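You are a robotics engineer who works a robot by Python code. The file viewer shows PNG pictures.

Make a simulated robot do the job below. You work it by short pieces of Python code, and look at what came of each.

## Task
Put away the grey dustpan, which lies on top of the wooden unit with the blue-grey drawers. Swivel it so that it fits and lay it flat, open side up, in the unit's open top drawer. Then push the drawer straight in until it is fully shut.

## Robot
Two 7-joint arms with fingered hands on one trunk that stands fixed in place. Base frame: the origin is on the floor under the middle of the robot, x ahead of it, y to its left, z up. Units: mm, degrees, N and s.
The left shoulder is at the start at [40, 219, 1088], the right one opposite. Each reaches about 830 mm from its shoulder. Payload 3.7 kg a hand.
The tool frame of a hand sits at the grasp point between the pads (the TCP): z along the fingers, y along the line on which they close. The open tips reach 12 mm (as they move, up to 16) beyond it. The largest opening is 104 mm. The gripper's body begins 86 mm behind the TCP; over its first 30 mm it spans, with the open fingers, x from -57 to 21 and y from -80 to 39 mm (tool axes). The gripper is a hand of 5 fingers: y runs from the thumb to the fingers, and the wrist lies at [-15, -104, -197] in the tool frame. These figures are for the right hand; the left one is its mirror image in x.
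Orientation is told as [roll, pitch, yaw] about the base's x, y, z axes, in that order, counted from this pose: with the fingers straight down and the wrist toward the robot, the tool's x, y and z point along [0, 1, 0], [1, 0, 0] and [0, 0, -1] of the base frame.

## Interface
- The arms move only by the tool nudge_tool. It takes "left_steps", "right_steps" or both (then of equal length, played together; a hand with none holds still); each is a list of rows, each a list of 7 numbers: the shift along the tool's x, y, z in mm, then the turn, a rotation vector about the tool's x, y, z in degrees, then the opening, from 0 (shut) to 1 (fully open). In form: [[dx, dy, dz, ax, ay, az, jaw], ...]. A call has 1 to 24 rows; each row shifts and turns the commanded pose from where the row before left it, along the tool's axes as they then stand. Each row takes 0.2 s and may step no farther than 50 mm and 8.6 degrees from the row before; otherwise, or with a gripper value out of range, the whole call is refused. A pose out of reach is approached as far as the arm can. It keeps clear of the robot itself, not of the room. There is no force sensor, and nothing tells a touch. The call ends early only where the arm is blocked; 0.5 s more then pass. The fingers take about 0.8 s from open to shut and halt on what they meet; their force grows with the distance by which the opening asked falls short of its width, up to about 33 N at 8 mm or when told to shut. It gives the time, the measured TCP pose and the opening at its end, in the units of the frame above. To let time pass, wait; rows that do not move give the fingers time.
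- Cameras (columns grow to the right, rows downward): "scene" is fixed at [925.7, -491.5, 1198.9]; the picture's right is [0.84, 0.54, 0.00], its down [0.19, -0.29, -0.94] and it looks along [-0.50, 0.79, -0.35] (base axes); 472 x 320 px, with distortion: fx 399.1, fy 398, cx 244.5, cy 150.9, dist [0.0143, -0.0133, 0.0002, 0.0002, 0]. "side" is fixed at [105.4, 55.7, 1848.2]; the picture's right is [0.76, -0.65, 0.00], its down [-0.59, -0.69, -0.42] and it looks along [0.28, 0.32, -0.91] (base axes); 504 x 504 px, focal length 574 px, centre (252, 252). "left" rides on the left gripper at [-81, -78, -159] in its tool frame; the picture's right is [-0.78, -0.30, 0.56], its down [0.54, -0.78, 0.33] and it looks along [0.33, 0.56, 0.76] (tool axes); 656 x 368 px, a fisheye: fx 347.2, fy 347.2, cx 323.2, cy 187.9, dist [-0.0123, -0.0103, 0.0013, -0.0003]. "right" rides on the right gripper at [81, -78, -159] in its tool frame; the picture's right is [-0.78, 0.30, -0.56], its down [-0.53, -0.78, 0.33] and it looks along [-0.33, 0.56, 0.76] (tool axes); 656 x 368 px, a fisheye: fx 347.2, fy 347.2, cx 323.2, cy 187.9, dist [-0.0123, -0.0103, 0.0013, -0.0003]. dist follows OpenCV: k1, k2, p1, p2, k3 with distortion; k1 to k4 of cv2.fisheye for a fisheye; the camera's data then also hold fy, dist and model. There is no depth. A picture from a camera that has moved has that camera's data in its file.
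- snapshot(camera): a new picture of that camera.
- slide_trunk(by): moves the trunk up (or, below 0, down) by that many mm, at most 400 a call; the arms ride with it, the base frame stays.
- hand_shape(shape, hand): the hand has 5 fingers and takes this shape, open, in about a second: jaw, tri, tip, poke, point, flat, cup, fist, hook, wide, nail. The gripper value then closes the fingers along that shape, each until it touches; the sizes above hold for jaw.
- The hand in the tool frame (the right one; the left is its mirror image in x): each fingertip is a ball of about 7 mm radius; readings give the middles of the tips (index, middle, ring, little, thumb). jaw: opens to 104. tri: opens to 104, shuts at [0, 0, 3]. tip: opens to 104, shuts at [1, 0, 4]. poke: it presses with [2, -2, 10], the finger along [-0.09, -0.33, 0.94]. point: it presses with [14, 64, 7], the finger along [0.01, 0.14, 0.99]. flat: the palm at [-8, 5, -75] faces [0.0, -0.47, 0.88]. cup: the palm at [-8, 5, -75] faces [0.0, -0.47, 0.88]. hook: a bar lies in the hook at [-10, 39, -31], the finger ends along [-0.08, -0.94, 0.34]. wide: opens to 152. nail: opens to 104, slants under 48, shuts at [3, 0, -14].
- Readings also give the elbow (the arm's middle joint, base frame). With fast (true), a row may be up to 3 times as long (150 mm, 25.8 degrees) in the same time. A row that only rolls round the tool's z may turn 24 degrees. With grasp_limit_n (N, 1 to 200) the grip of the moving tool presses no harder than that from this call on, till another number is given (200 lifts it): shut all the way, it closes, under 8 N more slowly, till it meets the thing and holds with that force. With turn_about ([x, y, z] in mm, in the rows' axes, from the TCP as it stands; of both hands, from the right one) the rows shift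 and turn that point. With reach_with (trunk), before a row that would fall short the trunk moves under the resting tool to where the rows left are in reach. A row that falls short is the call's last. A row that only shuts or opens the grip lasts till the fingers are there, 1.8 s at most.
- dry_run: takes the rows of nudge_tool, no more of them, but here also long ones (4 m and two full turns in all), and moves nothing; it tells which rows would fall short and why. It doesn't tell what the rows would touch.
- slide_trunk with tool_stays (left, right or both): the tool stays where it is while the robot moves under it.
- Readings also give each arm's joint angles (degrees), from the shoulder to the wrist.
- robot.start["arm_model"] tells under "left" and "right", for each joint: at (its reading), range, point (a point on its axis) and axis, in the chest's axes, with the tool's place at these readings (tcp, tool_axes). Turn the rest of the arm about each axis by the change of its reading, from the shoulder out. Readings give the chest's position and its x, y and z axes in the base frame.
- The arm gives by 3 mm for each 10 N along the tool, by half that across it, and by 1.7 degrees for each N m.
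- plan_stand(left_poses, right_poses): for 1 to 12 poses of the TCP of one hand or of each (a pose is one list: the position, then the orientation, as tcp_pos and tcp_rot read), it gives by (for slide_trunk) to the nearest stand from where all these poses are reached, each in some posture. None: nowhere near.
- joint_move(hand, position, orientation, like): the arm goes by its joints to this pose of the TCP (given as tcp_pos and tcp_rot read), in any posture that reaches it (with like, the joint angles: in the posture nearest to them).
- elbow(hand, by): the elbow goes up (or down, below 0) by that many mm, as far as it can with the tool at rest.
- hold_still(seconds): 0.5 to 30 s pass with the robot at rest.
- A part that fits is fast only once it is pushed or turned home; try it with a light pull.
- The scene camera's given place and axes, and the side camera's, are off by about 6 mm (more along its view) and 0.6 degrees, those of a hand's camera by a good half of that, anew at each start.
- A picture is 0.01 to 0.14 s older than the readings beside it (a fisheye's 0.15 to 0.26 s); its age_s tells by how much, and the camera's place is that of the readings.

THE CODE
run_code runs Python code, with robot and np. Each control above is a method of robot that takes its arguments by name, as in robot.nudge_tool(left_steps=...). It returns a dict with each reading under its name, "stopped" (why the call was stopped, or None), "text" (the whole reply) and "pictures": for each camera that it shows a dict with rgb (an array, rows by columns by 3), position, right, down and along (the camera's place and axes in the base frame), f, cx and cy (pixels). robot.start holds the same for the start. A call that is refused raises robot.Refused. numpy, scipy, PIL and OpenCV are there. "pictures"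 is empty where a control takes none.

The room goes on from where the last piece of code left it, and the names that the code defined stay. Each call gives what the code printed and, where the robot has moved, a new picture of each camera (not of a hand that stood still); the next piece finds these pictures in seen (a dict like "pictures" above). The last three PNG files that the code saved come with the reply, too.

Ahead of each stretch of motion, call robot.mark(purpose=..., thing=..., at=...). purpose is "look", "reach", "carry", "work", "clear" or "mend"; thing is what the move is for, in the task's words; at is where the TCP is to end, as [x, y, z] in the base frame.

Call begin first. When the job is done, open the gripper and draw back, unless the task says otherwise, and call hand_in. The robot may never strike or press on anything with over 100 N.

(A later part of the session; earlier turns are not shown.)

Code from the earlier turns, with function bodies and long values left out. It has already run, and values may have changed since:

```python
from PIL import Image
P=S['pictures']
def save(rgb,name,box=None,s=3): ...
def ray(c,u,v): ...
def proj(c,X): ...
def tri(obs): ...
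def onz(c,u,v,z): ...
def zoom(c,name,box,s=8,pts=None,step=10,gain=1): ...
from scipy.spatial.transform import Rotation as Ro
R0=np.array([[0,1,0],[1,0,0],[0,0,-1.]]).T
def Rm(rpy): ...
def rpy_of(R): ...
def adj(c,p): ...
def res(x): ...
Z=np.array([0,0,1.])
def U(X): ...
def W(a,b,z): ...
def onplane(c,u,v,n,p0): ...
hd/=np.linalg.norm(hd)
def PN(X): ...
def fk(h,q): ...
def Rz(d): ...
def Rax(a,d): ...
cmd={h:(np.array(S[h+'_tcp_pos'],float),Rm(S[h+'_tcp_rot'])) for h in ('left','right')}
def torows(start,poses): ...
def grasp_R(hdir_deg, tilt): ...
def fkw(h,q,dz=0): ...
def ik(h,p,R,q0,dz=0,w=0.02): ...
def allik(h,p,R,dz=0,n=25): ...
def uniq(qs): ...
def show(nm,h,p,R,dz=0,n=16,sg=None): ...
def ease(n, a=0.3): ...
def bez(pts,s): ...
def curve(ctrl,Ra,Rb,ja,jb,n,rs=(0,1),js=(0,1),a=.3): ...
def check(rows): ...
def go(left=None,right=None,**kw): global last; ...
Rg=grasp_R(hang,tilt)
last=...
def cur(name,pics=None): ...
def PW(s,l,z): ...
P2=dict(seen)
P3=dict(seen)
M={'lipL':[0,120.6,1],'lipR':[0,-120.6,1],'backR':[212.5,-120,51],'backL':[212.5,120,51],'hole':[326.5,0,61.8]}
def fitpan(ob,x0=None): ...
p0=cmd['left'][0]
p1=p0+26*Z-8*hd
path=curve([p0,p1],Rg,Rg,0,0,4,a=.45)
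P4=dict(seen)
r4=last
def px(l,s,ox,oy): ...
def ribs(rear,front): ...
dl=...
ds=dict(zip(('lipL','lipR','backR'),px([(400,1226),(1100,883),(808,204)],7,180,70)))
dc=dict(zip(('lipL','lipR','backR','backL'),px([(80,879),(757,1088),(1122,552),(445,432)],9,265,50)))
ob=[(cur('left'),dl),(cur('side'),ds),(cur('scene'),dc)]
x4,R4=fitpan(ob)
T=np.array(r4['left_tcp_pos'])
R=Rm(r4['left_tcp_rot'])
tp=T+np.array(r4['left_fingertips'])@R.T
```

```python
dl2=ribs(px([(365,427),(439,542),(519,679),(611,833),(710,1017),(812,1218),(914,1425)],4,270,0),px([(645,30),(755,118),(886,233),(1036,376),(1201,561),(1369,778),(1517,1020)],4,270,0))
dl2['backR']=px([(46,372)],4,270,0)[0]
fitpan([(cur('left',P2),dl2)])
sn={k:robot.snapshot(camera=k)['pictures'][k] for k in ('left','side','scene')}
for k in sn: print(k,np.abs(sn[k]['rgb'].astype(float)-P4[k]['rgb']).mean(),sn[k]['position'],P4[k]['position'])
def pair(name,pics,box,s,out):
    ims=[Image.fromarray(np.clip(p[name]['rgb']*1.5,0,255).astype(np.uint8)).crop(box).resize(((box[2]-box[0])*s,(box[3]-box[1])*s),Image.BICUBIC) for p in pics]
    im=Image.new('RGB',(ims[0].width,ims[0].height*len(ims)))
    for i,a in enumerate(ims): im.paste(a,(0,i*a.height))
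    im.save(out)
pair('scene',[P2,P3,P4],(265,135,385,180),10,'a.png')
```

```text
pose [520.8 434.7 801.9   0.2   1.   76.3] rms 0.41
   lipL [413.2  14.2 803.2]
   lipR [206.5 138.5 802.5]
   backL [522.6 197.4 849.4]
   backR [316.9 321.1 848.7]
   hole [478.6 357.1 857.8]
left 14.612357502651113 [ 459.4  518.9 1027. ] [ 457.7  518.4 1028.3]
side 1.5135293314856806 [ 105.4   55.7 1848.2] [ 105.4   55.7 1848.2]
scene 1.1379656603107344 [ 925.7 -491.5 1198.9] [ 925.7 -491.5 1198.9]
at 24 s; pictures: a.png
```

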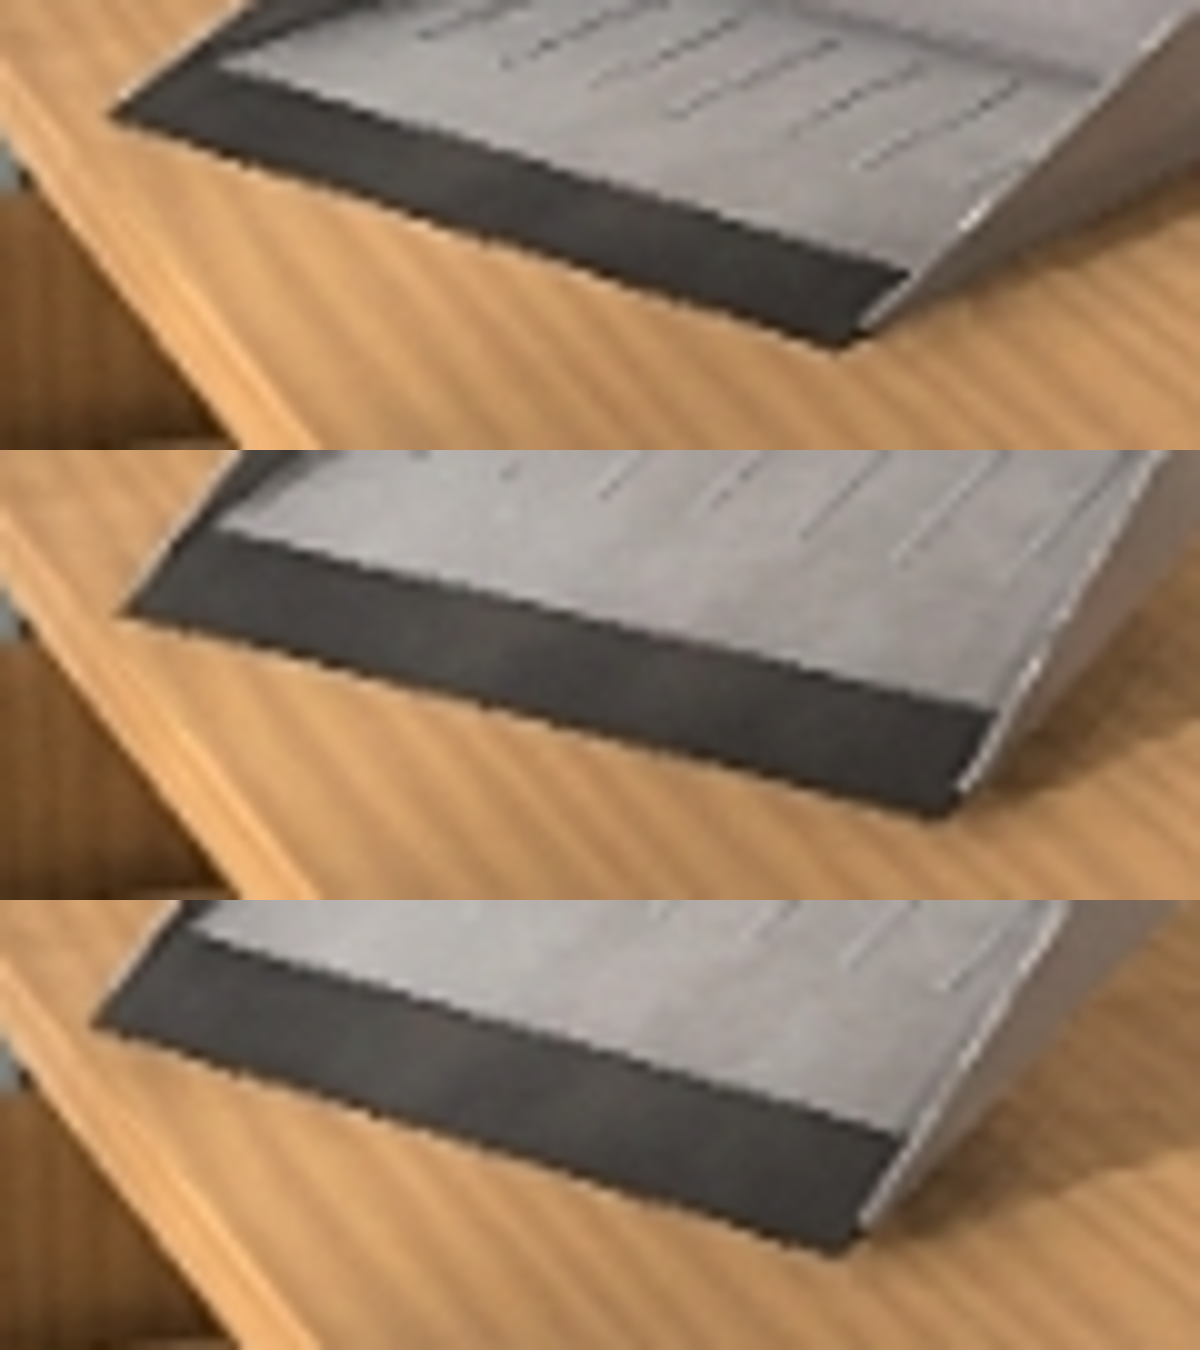

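```python
zoom(sn['left'],'a.png',(200,0,656,368),3,None,20)
print(sn['left']['rgb'].mean(),P4['left']['rgb'].mean())
zoom(P['right'],'b.png',(240,90,656,368),3,None,20,gain=1.6)
zoom(P['scene'],'c.png',(110,0,310,100),7,None,20,gain=1.4)
```

```text
150.4141784862142 138.56770004860374
at 24 s; pictures: a.png, b.png, c.png
```

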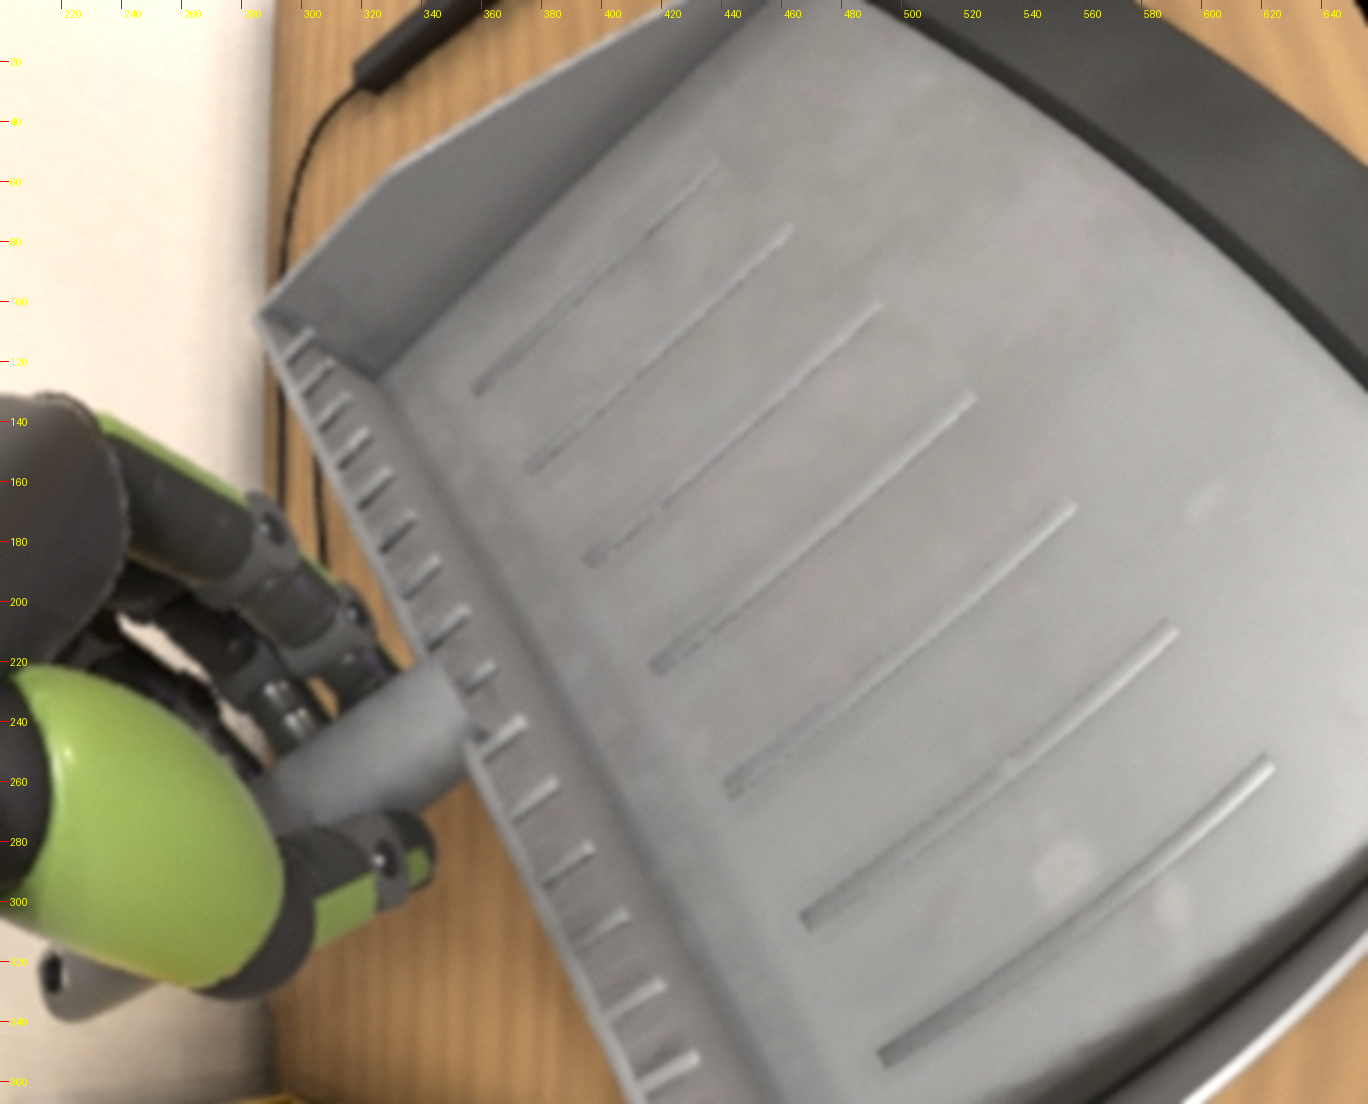

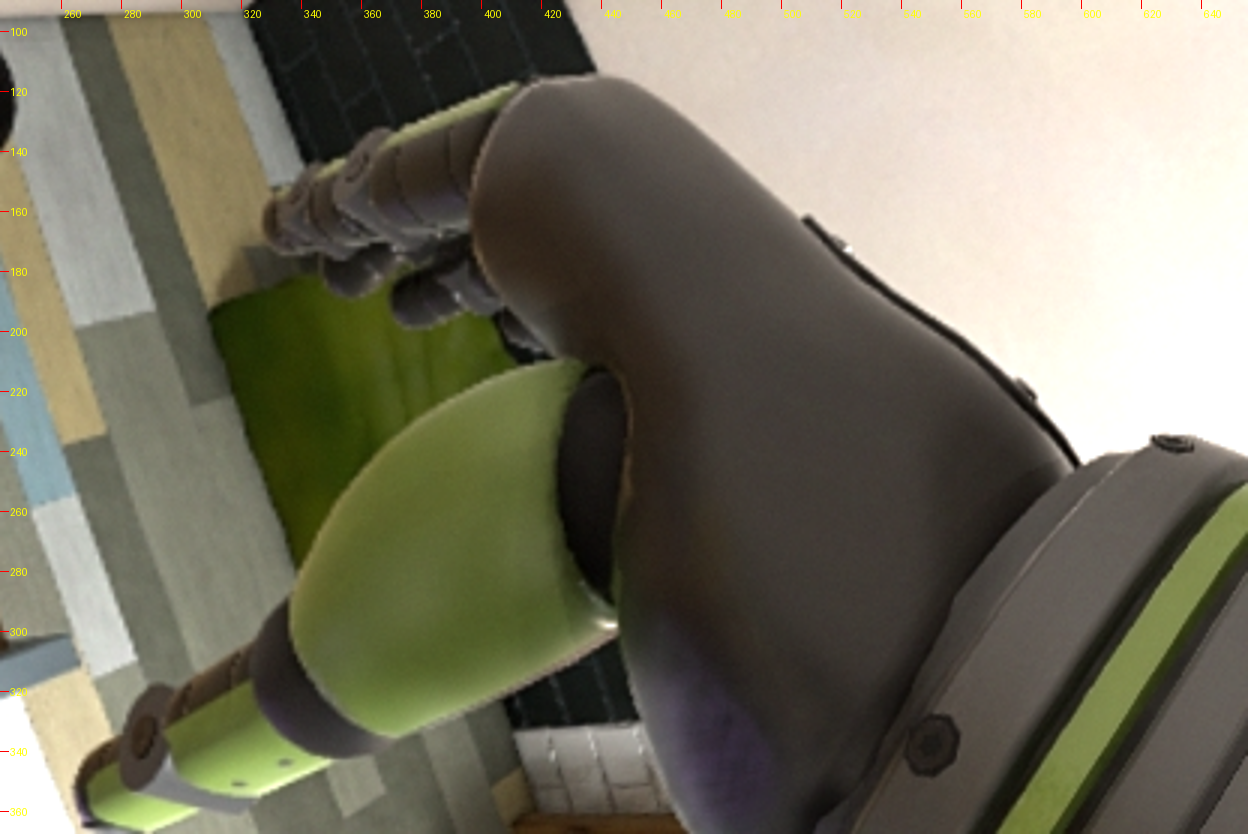

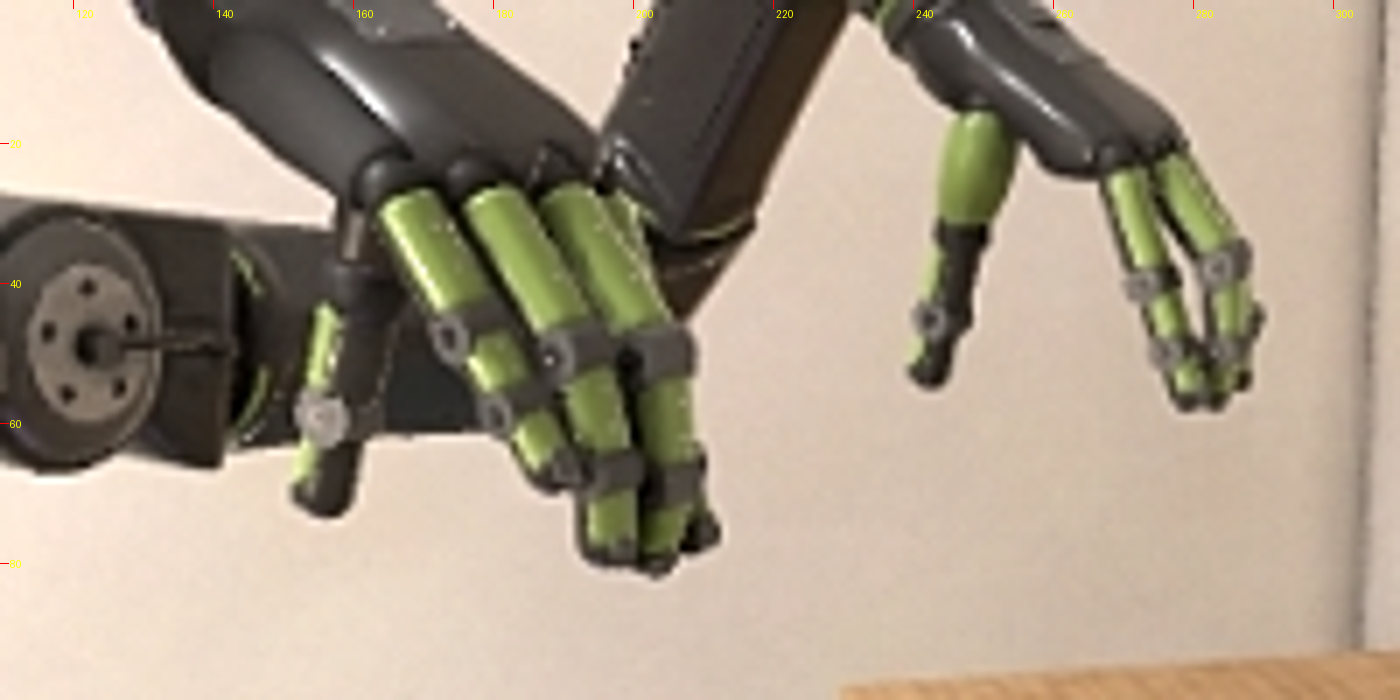

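```python
HB=np.array([10,5,-45.])   # handle's place in the shut hook (guess), left tool frame
def hookpose(bar,hdeg,pitch=0,tilt=5):
    R=Rz(hdeg-90)@R0@Rax([0,1,0],tilt)@Rax([1,0,0],pitch)
    return bar-R@HB,R
for pitch in (0,-15,15):
    p,R=hookpose(W(400,195,851),77,pitch);print('pitch',pitch,'wrist',U(p+R@[15,-104,-197]),'y',R[:,1])
for nm,bar,hdeg,pitch in (('grasp',W(400,195,851),77,0),('+60 place',W(400,-151,706),135.3,0),('+60 over',W(400,-151,885),135.3,0),('-120 place',W(200,-151,706),-44.7,0),('-120 over',W(200,-151,885),-44.7,0)):
    p,R=hookpose(bar,hdeg,pitch);show(nm,'left',p,R,n=12,sg=-1)
```

```text
pitch 0 wrist [ 488.4  130.7 1002.9] y [ 1.  -0.2  0. ]
pitch -15 wrist [520.2 114.4 969.6] y [ 0.9 -0.2  0.3]
pitch 15 wrist [ 450.7  151.6 1025.8] y [ 0.9 -0.2 -0.3]
grasp left [534. 578. 805.] [  5.   0. -13.] dz 0
   [ 63.  70. -68.  58. 100. -48. -35.] [ 154.  512. 1041.] [ 432.  599. 1003.]
+60 place left [298. 329. 660.] [ 5.  0. 45.] dz 0
   [-21.  -3.   9. 129. -24. -80.  32.] [-55. 205. 786.] [226. 253. 858.]
   [  7.  62. -53. 129.   5. -94. 106.] [ 72. 493. 929.] [226. 253. 858.]
   [ 32.  67. -82. 129.  11. -92. 118.] [118. 503. 968.] [226. 253. 858.]
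   [ 46.  67. -98. 129.  13. -91. 124.] [142. 503. 987.] [226. 253. 858.]
   [  74.   61. -132.  129.   19.  -87.  138.] [ 199.  489. 1031.] [226. 253. 858.]
+60 over left [298. 329. 839.] [ 5.  0. 45.] dz 0
-120 place left [438. 204. 660.] [   5.    0. -135.] dz 0
   [  54.   38.  -72.   68.  103.  -84. -114.] [256. 400. 941.] [510. 279. 858.]
-120 over left [438. 204. 839.] [   5.    0. -135.] dz 0
   [ 69.  46. -68.  85. 113. -96. -97.] [ 262.  434. 1014.] [ 510.  279. 1037.]
   [ -64.  145.   36.   85.  160.  -68. -125.] [ 287.  392. 1191.] [ 510.  279. 1037.]
at 24 s; pictures: none, as the robot has not moved
```

```python
p0,Ra=cmd['left']
Rb=grasp_R(77,7);p1=W(383,166,848)
path=curve([p0,p0-60*Z-10*hd,p1+45*hd+0*Z,p1],Ra,Rb,0,0,10,rs=(0,.7),a=.35)
rows=torows(cmd['left'],path);print(check(rows))
for p,R,j in path: print(U(p),rpy_of(R))
robot.mark(purpose='mend',thing='grey dustpan',at=[float(x) for x in p1])
go(left=path)
```

```text
(10, np.float64(17.1), np.float64(3.3))
[415.5 250.5 912.7] [ 23.3  -0.  -14.7]
[414.6 248.3 902.4] [ 21.3  -0.  -14.5]
[412.9 243.3 887.8] [ 18.3  -0.1 -14.2]
[410.4 234.8 873.3] [ 15.1  -0.1 -13.8]
[406.9 222.8 861.7] [ 11.9  -0.1 -13.5]
[402.1 208.2 854. ] [  8.6  -0.  -13.2]
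[396.2 192.7 849.9] [  7.   0. -13.]
[389.8 178.8 848.4] [  7.   0. -13.]
[384.9 169.3 848. ] [  7.   0. -13.]
[383. 166. 848.] [  7.   0. -13.]
t: 26.3
left_tcp_pos: [531.5, 548.6, 848.1]
left_tcp_rot: [7.1, 0.2, -13.1]
left_opening: 11.5
left_shape: jaw
left_fingertips: [[-5.6, 13.9, 3.8], [10.7, 13.1, 2.7], [28.1, 10.5, -1.0], [43.2, 11.1, -11.8], [-1.2, -15.9, 2.2]]
left_joint angles: [35.4, 52.6, 0.9, 71.9, 56.6, -78.3, -30.4]
left_elbow: [166.8, 471.1, 943.4]
right_tcp_pos: [422.0, 60.9, 1076.9]
right_tcp_rot: [-0.1, 0.2, 0.0]
right_opening: 103.5
right_shape: jaw
right_fingertips: [[6.4, 57.8, 3.0], [-11.4, 58.5, 3.8], [-27.8, 59.1, 0.6], [-43.0, 56.8, -19.2], [-0.5, -59.2, 2.5]]
right_joint angles: [113.7, 8.1, -78.6, 99.6, -101.6, 101.3, -90.9]
right_elbow: [327.6, -242.0, 1218.9]
left joints allow a turn about the tool's z of: [50.0, -150.0]
trunk travel left (down, up): [-325.0, 146.0]
chest position: [2.1, 2.0, 1088.1]
chest axes: [[1.0, 0.0, -0.0019], [0.0, 1.0, -0.0025], [0.0019, 0.0025, 1.0]]
left err [-0.4 -1.3  0.1] [ 0.1  0.2 -0.1]
at 26 s; pictures: scene, left, side
```

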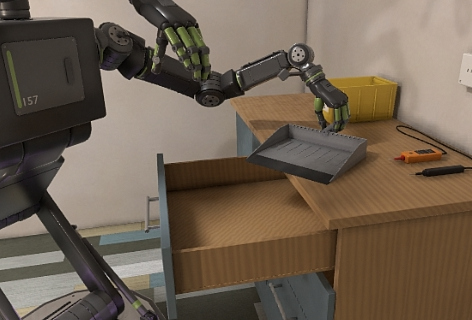

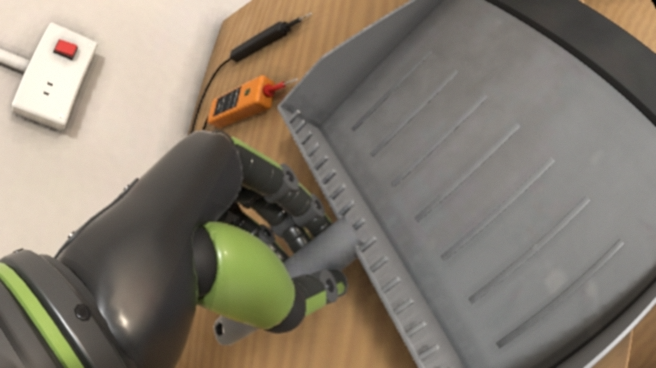

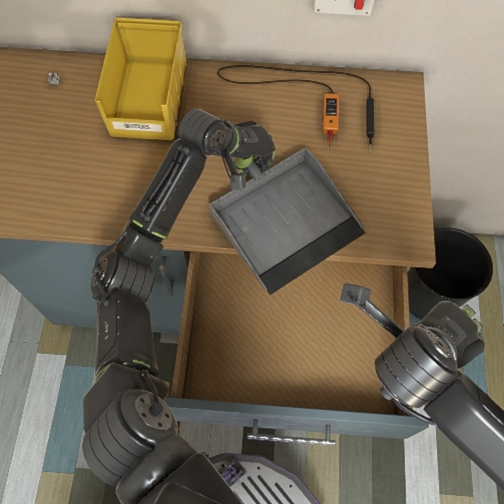

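```python
P5=dict(seen);r5=last
zoom(cur('left'),'a.png',(200,0,656,368),3,None,20)
zoom(cur('scene'),'b.png',(235,70,385,200),9)
zoom(cur('side'),'c.png',(195,115,375,300),7)
```

```text
at 26 s; pictures: a.png, b.png, c.png
```

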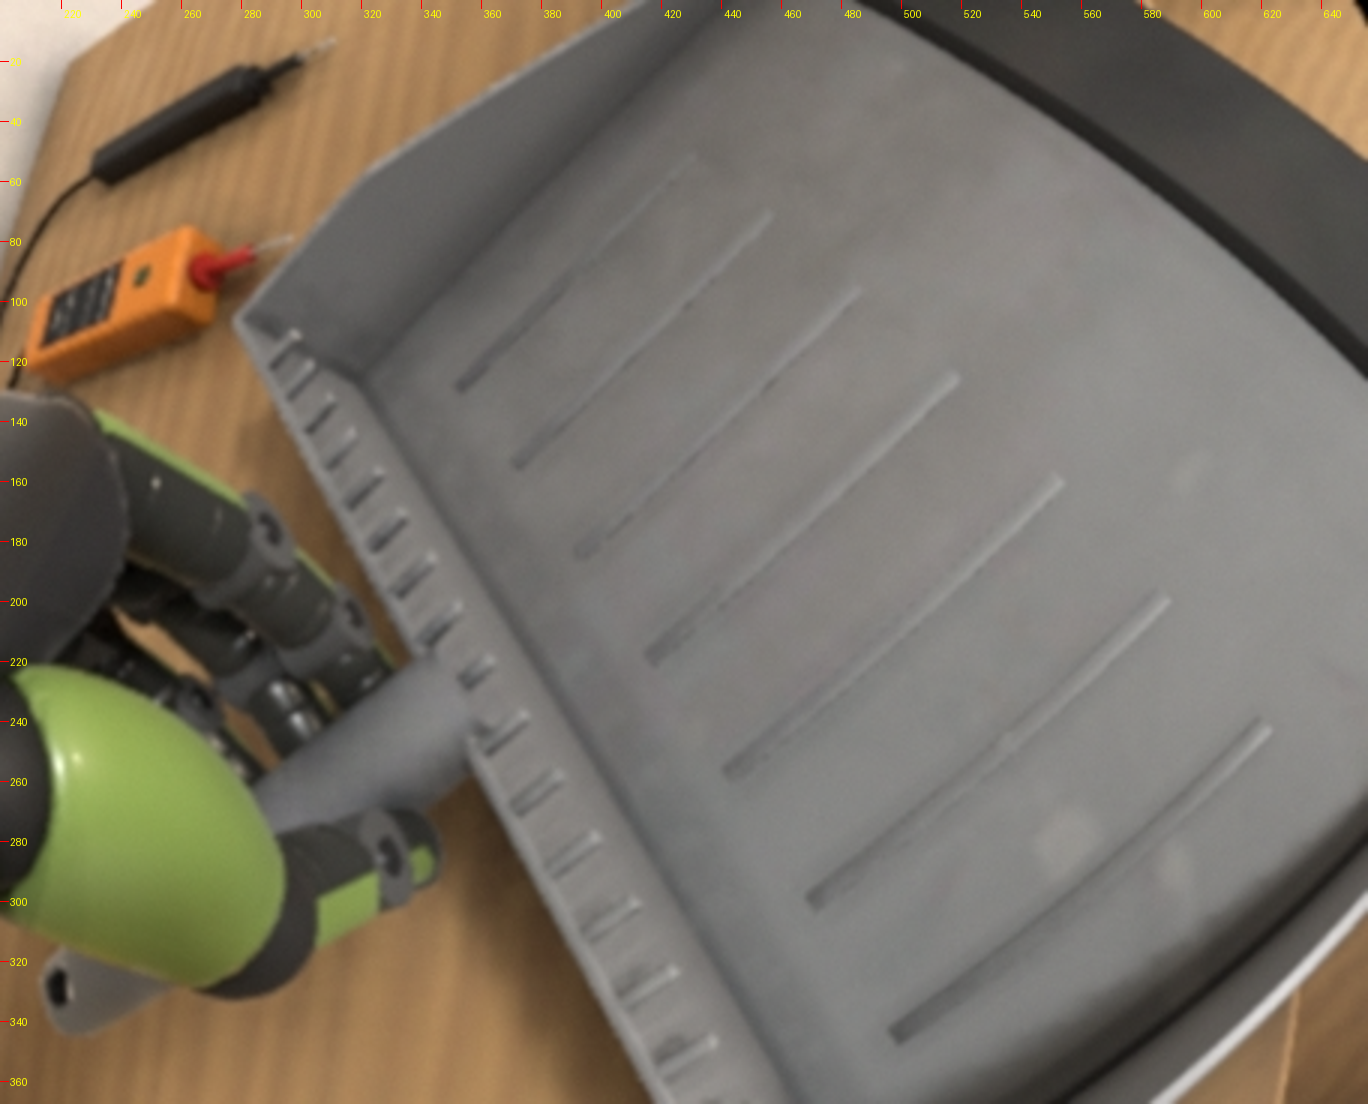

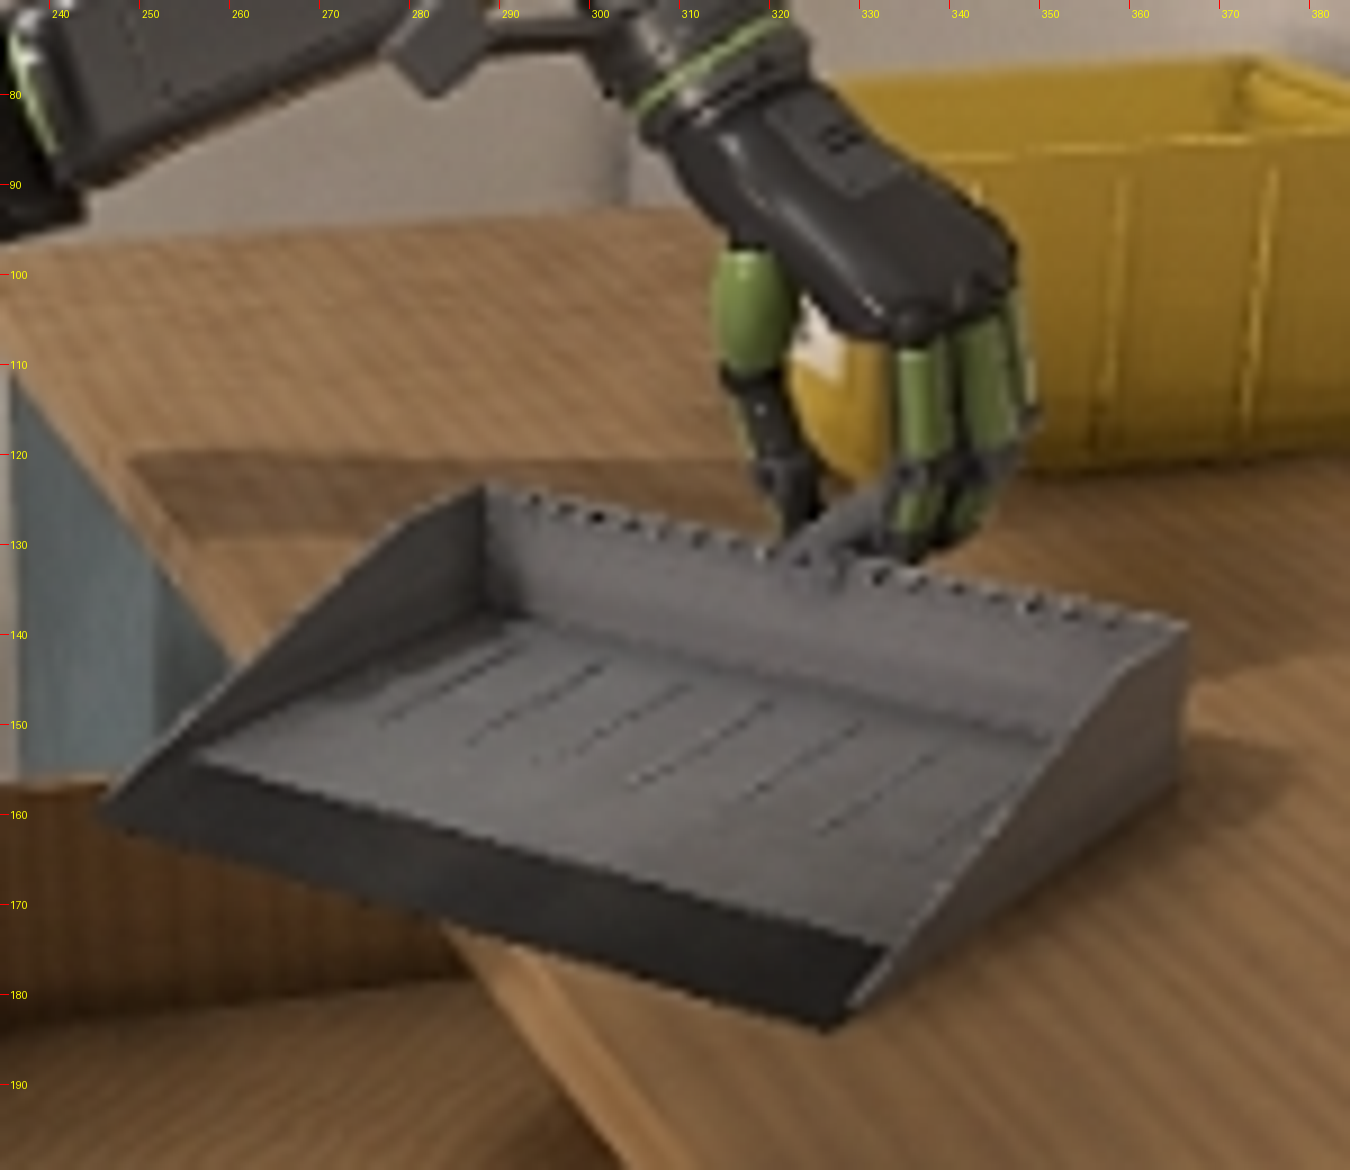

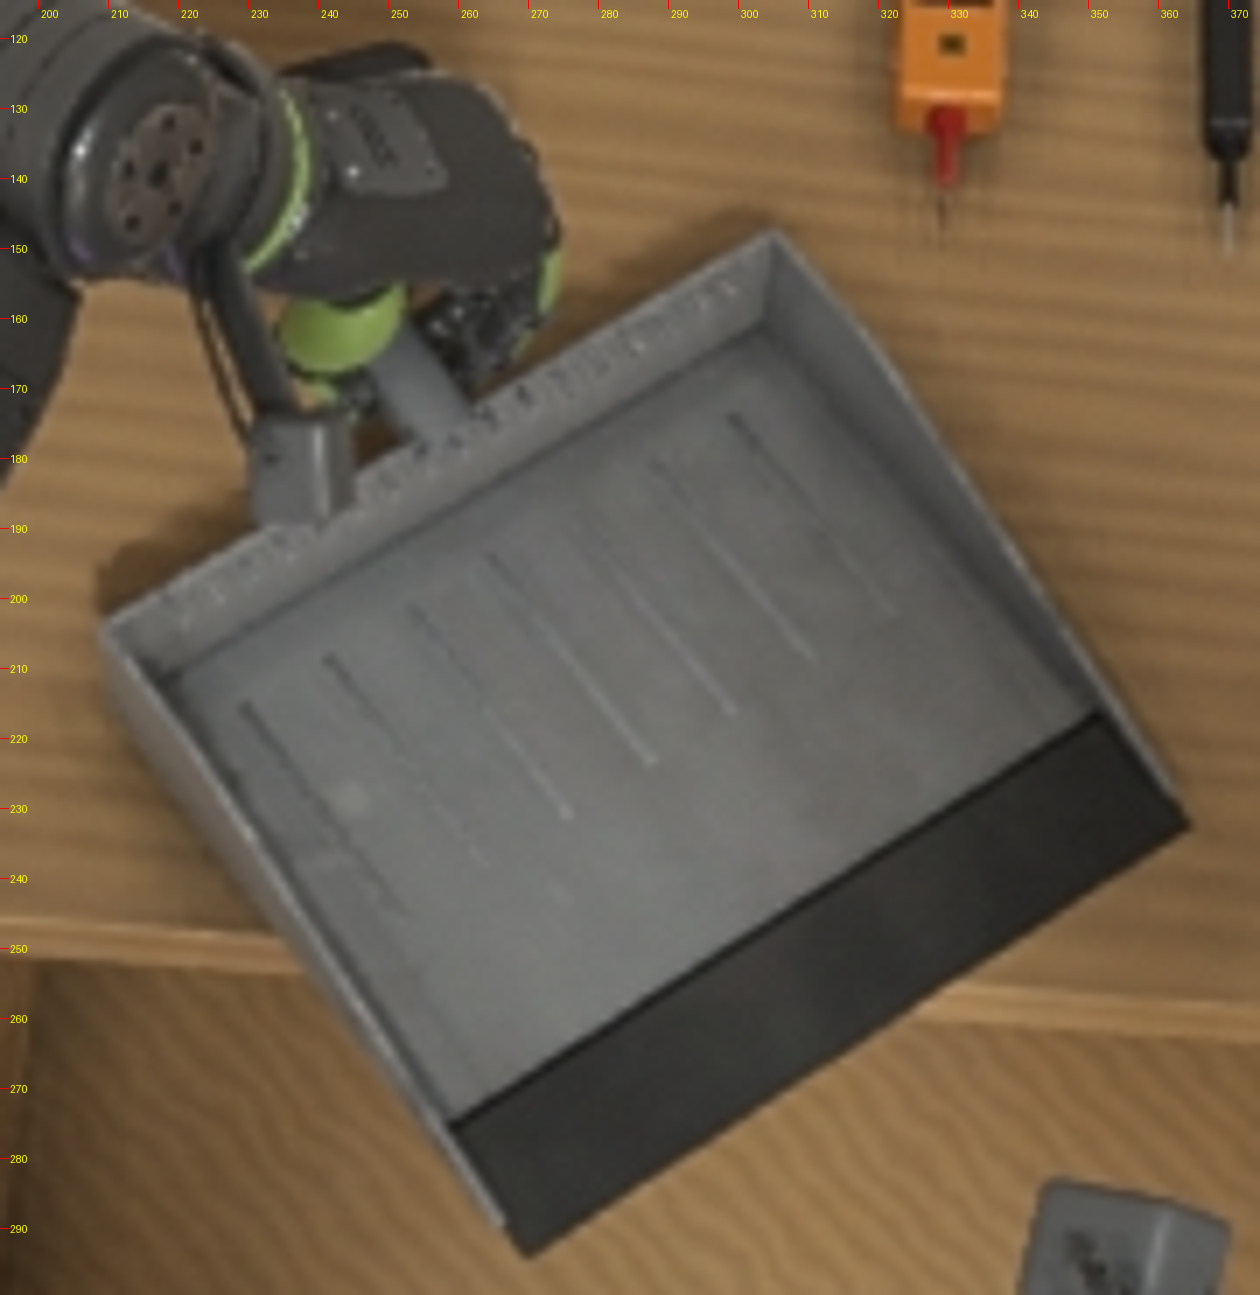

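```python
dl=ribs(px([(459,388),(515,466),(580,556),(649,660),(727,776),(810,904),(893,1039)],3,200,0),px([(696,156),(772,213),(860,289),(958,375),(1062,480),(1166,597),(1267,726)],3,200,0))
dl['backR'],dl['hole']=px([(234,320),(57,987)],3,200,0)
ds=dict(zip(('lipL','lipR','backR','backL'),px([(527,1260),(1194,826),(776,228),(100,626)],7,195,115)))
dc=dict(zip(('lipL','lipR','backR','backL'),px([(92,820),(833,1035),(1190,624),(483,483)],9,235,70)))
x5,R5=fitpan([(cur('left'),dl),(cur('side'),ds),(cur('scene'),dc)])
def handle_pt(x,s): return np.array([x[0],x[1],800])+s*np.array([np.cos(np.radians(x[5])),np.sin(np.radians(x[5])),0])+(45+(s-215)*.1)*Z
bar=handle_pt(x5,270);print(bar,U(bar))
HB=np.array([10,6,-38.])
ph,Rh=hookpose(bar,x5[5],8,5)
preh=ph+72*Z
p0,Ra=cmd['left']
path=[(p0,Ra,.25),(p0,Ra,.45)]+curve([p0,p0+25*Z,preh],Ra,Rh,.5,.8,4,a=.45)
print(check(torows(cmd['left'],path)),U(preh),'handle in tool',Rh.T@(bar-preh))
robot.mark(purpose='mend',thing='grey dustpan',at=[float(x) for x in preh])
go(left=path)
last=robot.hand_shape(shape='hook',hand='left');print(last['text'])
```

```text
pose [504.7 314.7 800.3  -0.2  -0.1  83.8] rms 0.57
   lipL [331.1 -95.5 800.9]
   lipR [142.5  54.8 801.6]
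   backL [463.1  71.  851.2]
   backR [275.4 220.5 851.9]
   hole [440.3 234.9 862.5]
[533.7 583.1 850.5] [405.  190.8 850.5]
(6, np.float64(17.5), np.float64(3.9)) [409.6 178.6 885. ] handle in tool [ 3.7 16.  33. ]
t: 29.1
left_tcp_pos: [522.3, 578.3, 884.9]
left_tcp_rot: [4.8, 7.9, -5.4]
left_opening: 84.2
left_shape: jaw
left_fingertips: [[-6.4, 48.0, 3.5], [11.2, 47.4, 4.7], [28.5, 49.3, 1.1], [41.6, 46.9, -13.5], [0.5, -49.5, 3.3]]
left_joint angles: [49.6, 53.9, -6.4, 62.7, 51.0, -88.2, -25.8]
left_elbow: [196.0, 474.1, 979.7]
right_tcp_pos: [421.9, 60.9, 1076.9]
right_tcp_rot: [-0.1, 0.2, 0.0]
right_opening: 103.5
right_shape: jaw
right_fingertips: [[6.4, 57.8, 3.0], [-11.4, 58.5, 3.8], [-27.8, 59.1, 0.6], [-43.0, 56.8, -19.2], [-0.5, -59.2, 2.5]]
right_joint angles: [113.7, 8.0, -78.6, 99.6, -101.6, 101.3, -90.9]
right_elbow: [327.6, -242.0, 1218.9]
left joints allow a turn about the tool's z of: [30.0, -130.0]
trunk travel left (down, up): [-325.0, 146.0]
chest position: [2.1, 1.9, 1088.1]
chest axes: [[1.0, 0.0, -0.0019], [0.0, 1.0, -0.0024], [0.0019, 0.0024, 1.0]]
left err [ 0.5  0.7 -0.1] [-0.3 -0.   0.1]
t: 30.7
left_tcp_pos: [522.4, 578.2, 884.9]
left_tcp_rot: [4.9, 7.9, -5.3]
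left_opening: 39.7
left_shape: hook
left_fingertips: [[-8.0, 35.8, -15.8], [9.2, 39.9, -8.1], [28.2, 32.6, -15.0], [46.6, 24.4, -29.1], [-48.5, 49.9, -42.8]]
left_joint angles: [49.5, 53.9, -6.3, 62.8, 51.0, -88.1, -25.8]
left_elbow: [193.5, 473.2, 979.7]
right_tcp_pos: [421.9, 60.8, 1076.9]
right_tcp_rot: [-0.1, 0.2, 0.0]
right_opening: 103.5
right_shape: jaw
right_fingertips: [[6.4, 57.8, 3.0], [-11.4, 58.5, 3.8], [-27.8, 59.1, 0.6], [-43.0, 56.8, -19.2], [-0.5, -59.2, 2.5]]
right_joint angles: [113.7, 8.1, -78.6, 99.6, -101.6, 101.3, -90.9]
right_elbow: [327.6, -242.0, 1218.9]
trunk travel left (down, up): [-325.0, 146.0]
chest position: [2.1, 1.9, 1088.1]
chest axes: [[1.0, 0.0, -0.0018], [0.0, 1.0, -0.0024], [0.0018, 0.0024, 1.0]]
at 31 s; pictures: scene, left, side
```

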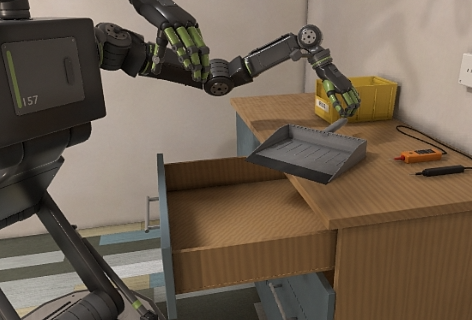

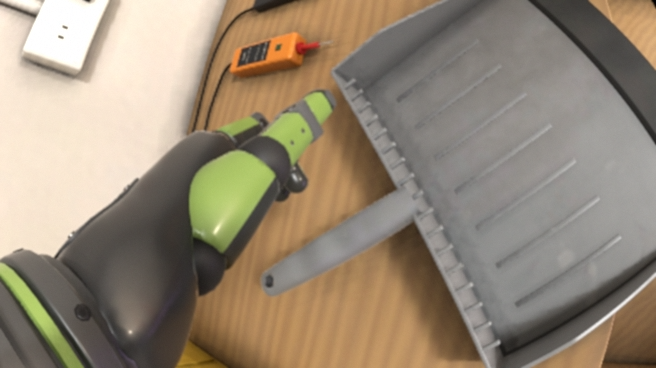

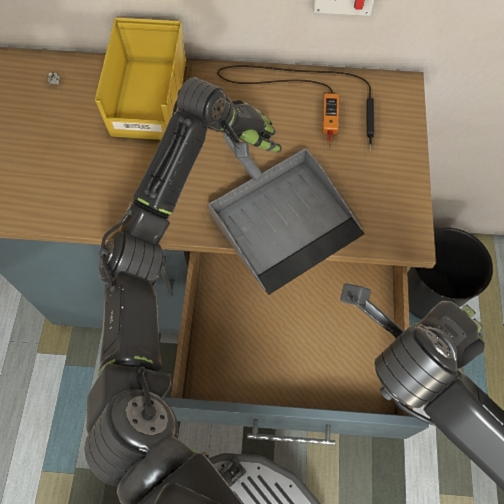

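```python
P6=dict(seen);r6=last
def panpts(x):
    R=Ro.from_euler('xyz',x[3:],degrees=True).as_matrix()
    return [x[:3]+R@np.array(v) for v in M.values()]+[x[:3]+R@np.array([s,0,45+(s-215)*.1]) for s in (230,250,270,290,310,335)]
def tipsw(r,h='left'): return np.array(r[h+'_tcp_pos'])+np.array(r[h+'_fingertips'])@Rm(r[h+'_tcp_rot']).T
pts=panpts(x5)+list(tipsw(last))
c=cur('left');zoom(c,'a.png',(180,0,656,368),3,proj(c,pts),20)
c=cur('scene');zoom(c,'b.png',(285,50,385,150),12,proj(c,pts),gain=1.4)
c=cur('side');zoom(c,'c.png',(190,80,320,210),9,proj(c,pts),gain=1.3)
```

```text
at 31 s; pictures: a.png, b.png, c.png
```

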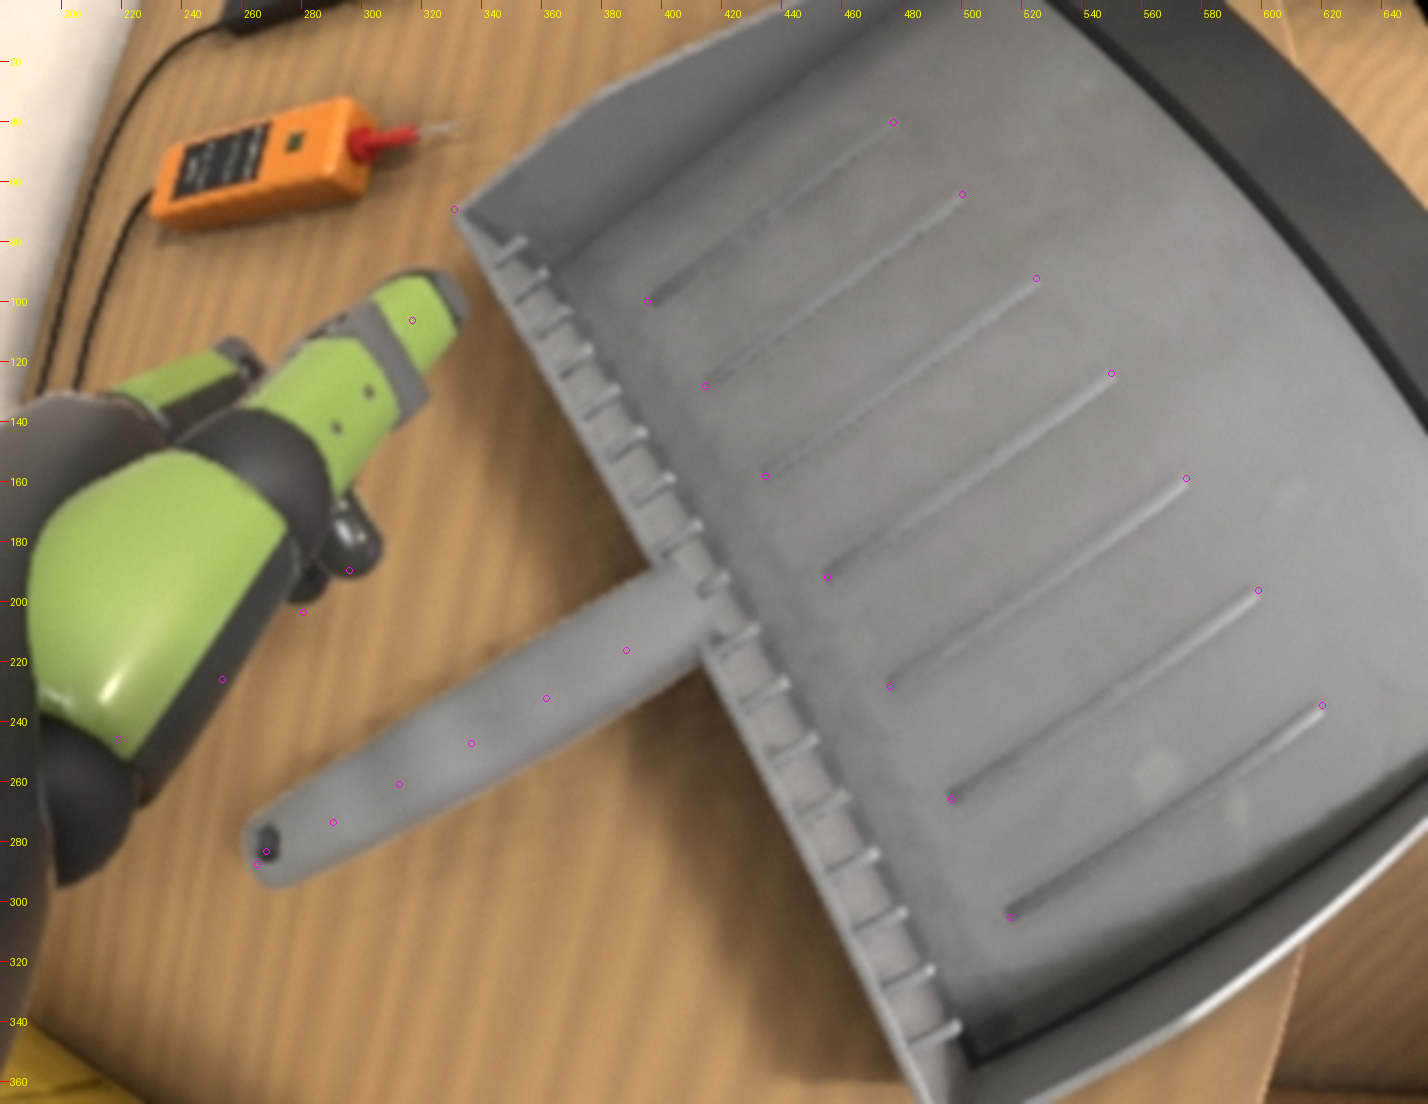

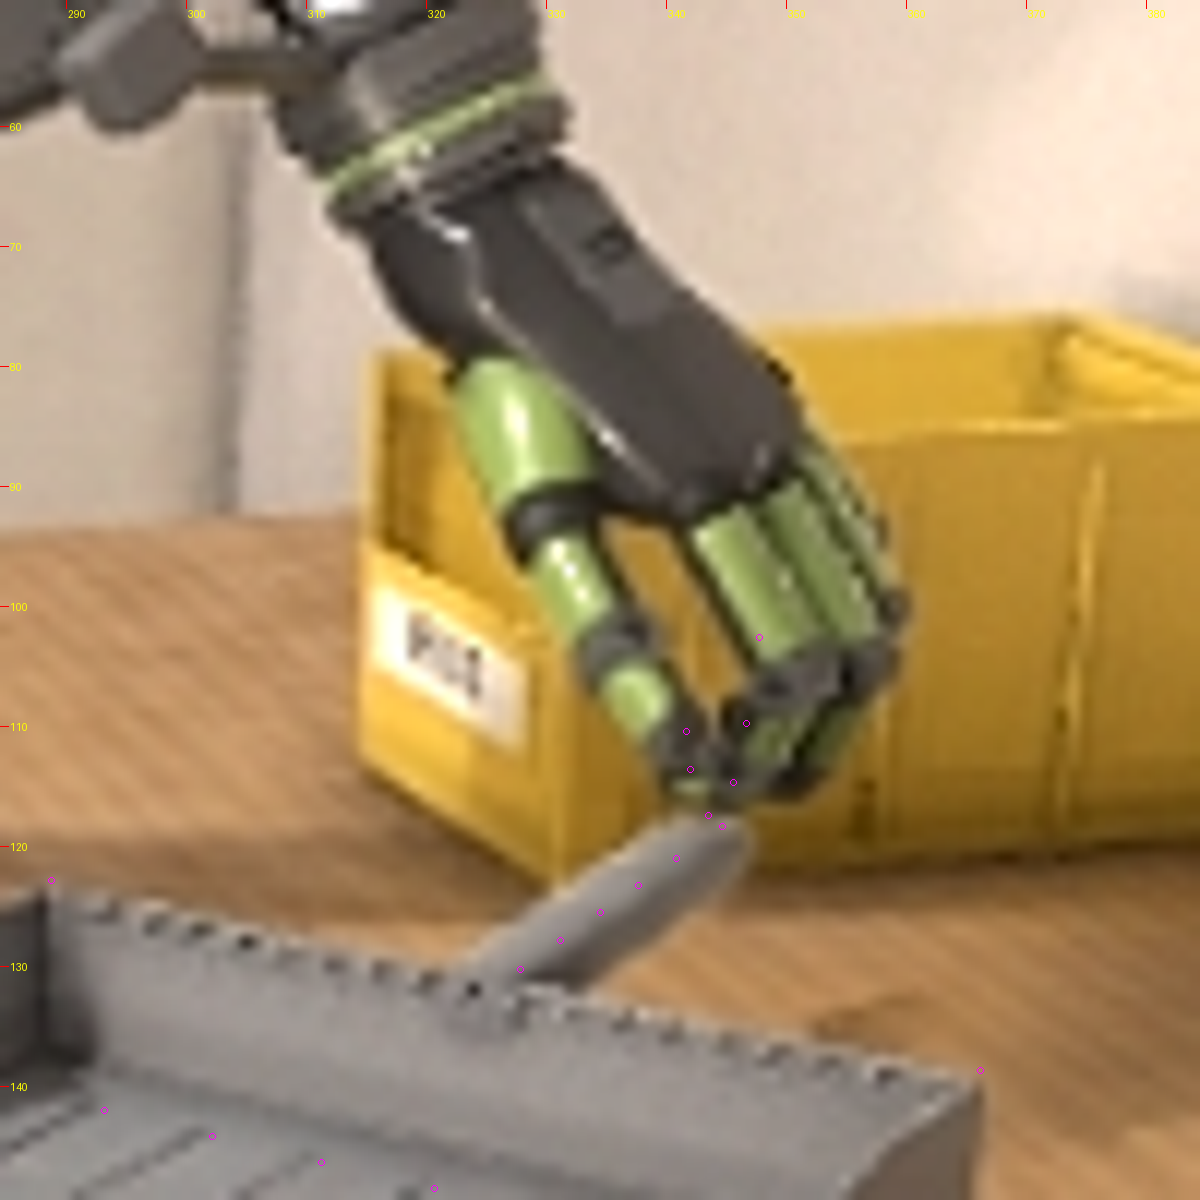

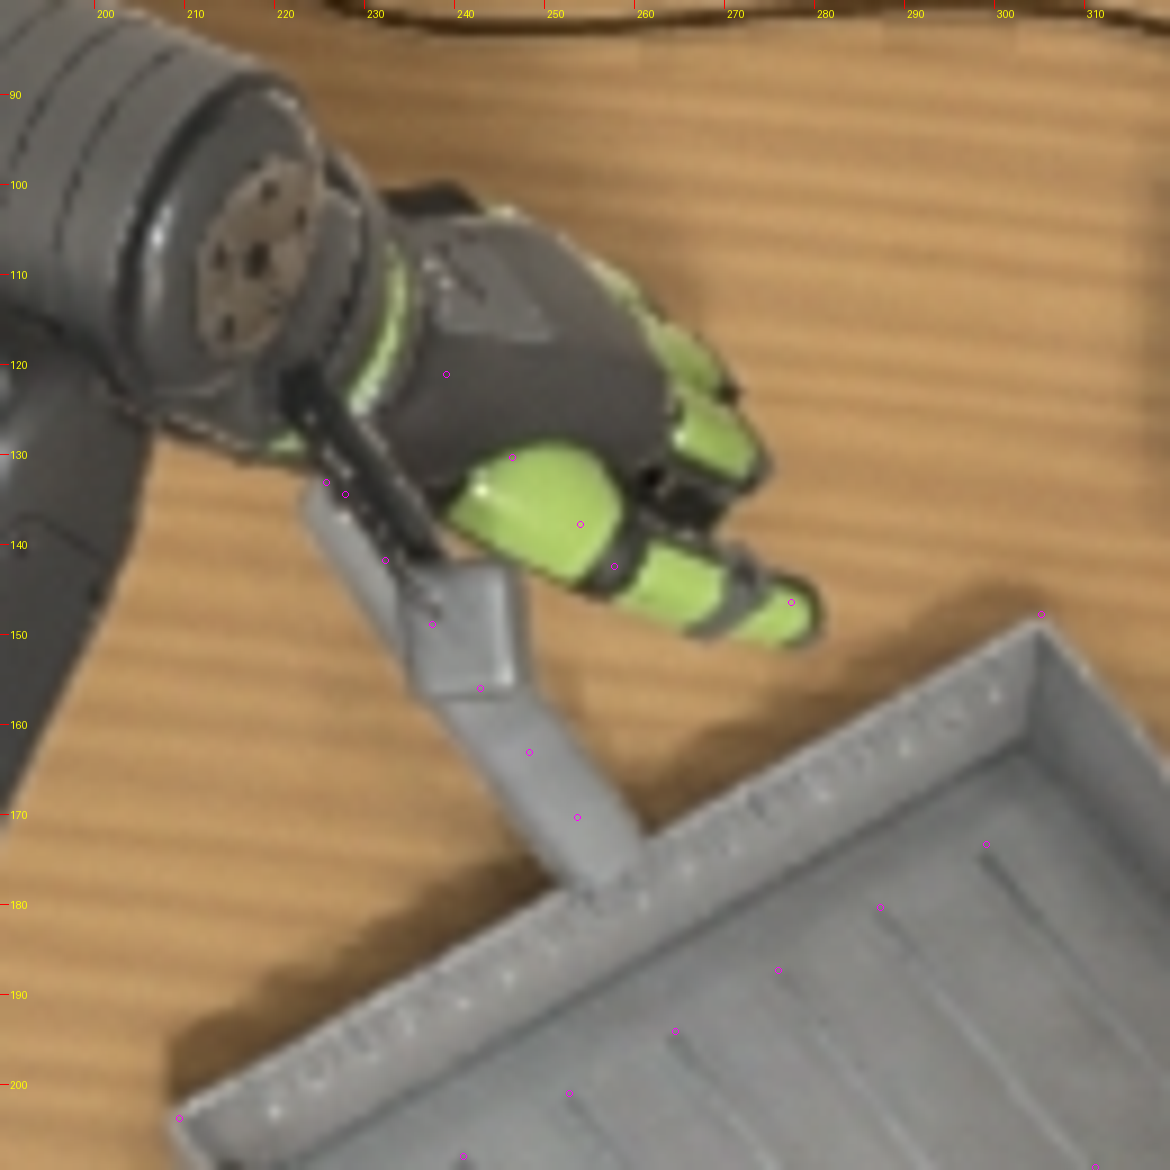

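```python
x6=x5.copy();x6[5]=83.5;x6[0]+=0.8
sb=285
bar=handle_pt(x6,sb)
HB=np.array([10,30,-40.])
ph,Rh=hookpose(bar,x6[5]-7,8,-5.6)
def tcp_for(hb): return bar-Rh@np.array(hb,float)
p0,Ra=cmd['left']
path=curve([p0,tcp_for([10,2,5]),tcp_for([10,-8,-50]),ph],Ra,Rh,1,1,9,rs=(0,.5),a=.3)
tipsH=np.array(r6['left_fingertips'])
Hh=np.array([handle_pt(x6,s) for s in np.arange(213,329,2)])
R6=Rz(x6[5])
for p,R,j in path:
    t=p+tipsH@R.T
    d=np.linalg.norm(t[:,None]-Hh[None],axis=2).min(1)
    print((R.T@(bar-p)).round(0),'tip-handle',d.round(0),'lowest',(t[:,2].min()-807).round(0),'thumb in pan',((t[4]-[x6[0],x6[1],800])@R6).round(0))
print(check(torows(cmd['left'],path)),np.linalg.norm(ph+Rh@[15,-104,-197]-[40,219.6,1089]))
turn=-44.7-x6[5]
barq=W(185,-151,655+52)
Rq=Rz(turn)@Rh;pq=barq-Rq@HB
more=[(ph+35*Z,Rh,0),(W(300,20,885)-Rz(turn/2)@Rh@HB,Rz(turn/2)@Rh,0),(pq+180*Z,Rq,0),(pq,Rq,0)]
print(robot.dry_run(left_steps=torows(cmd['left'],path+more))['text'])
print('wrist at place',U(pq+Rq@[15,-104,-197]),'camera',U(pq+Rq@[-81,-78,-159]))
```

```text
[18. 17. 29.] tip-handle [49. 44. 47. 58. 81.] lowest 78.0 thumb in pan [213. -43. 114.]
[17. 12. 20.] tip-handle [43. 39. 40. 49. 75.] lowest 68.0 thumb in pan [216. -44. 106.]
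[16.  7.  7.] tip-handle [36. 36. 33. 38. 68.] lowest 55.0 thumb in pan [218. -45.  96.]
[14.  4. -7.] tip-handle [31. 35. 31. 30. 59.] lowest 42.0 thumb in pan [220. -44.  86.]
[ 12.   3. -20.] tip-handle [29. 37. 32. 26. 50.] lowest 29.0 thumb in pan [221. -42.  74.]
[ 11.   7. -33.] tip-handle [29. 40. 34. 25. 40.] lowest 16.0 thumb in pan [222. -37.  62.]
[ 10.  16. -41.] tip-handle [26. 39. 34. 22. 28.] lowest 10.0 thumb in pan [223. -26.  55.]
[ 10.  26. -41.] tip-handle [22. 34. 30. 18. 19.] lowest 11.0 thumb in pan [224. -16.  56.]
[ 10.  30. -40.] tip-handle [21. 32. 28. 17. 17.] lowest 12.0 thumb in pan [225. -13.  58.]
(9, np.float64(13.1), np.float64(3.6)) 584.1864190378329
every row is in reach
left fingertips at the last pose, as now bent (base frame): [[437.0, 201.0, 686.0], [446.0, 186.0, 677.0], [461.0, 175.0, 682.0], [480.0, 164.0, 695.0], [398.0, 220.0, 712.0]]
wrist at place [149.7 -43.7 879.8] camera [251.  -51.8 848.1]
at 34 s; pictures: scene, side
```

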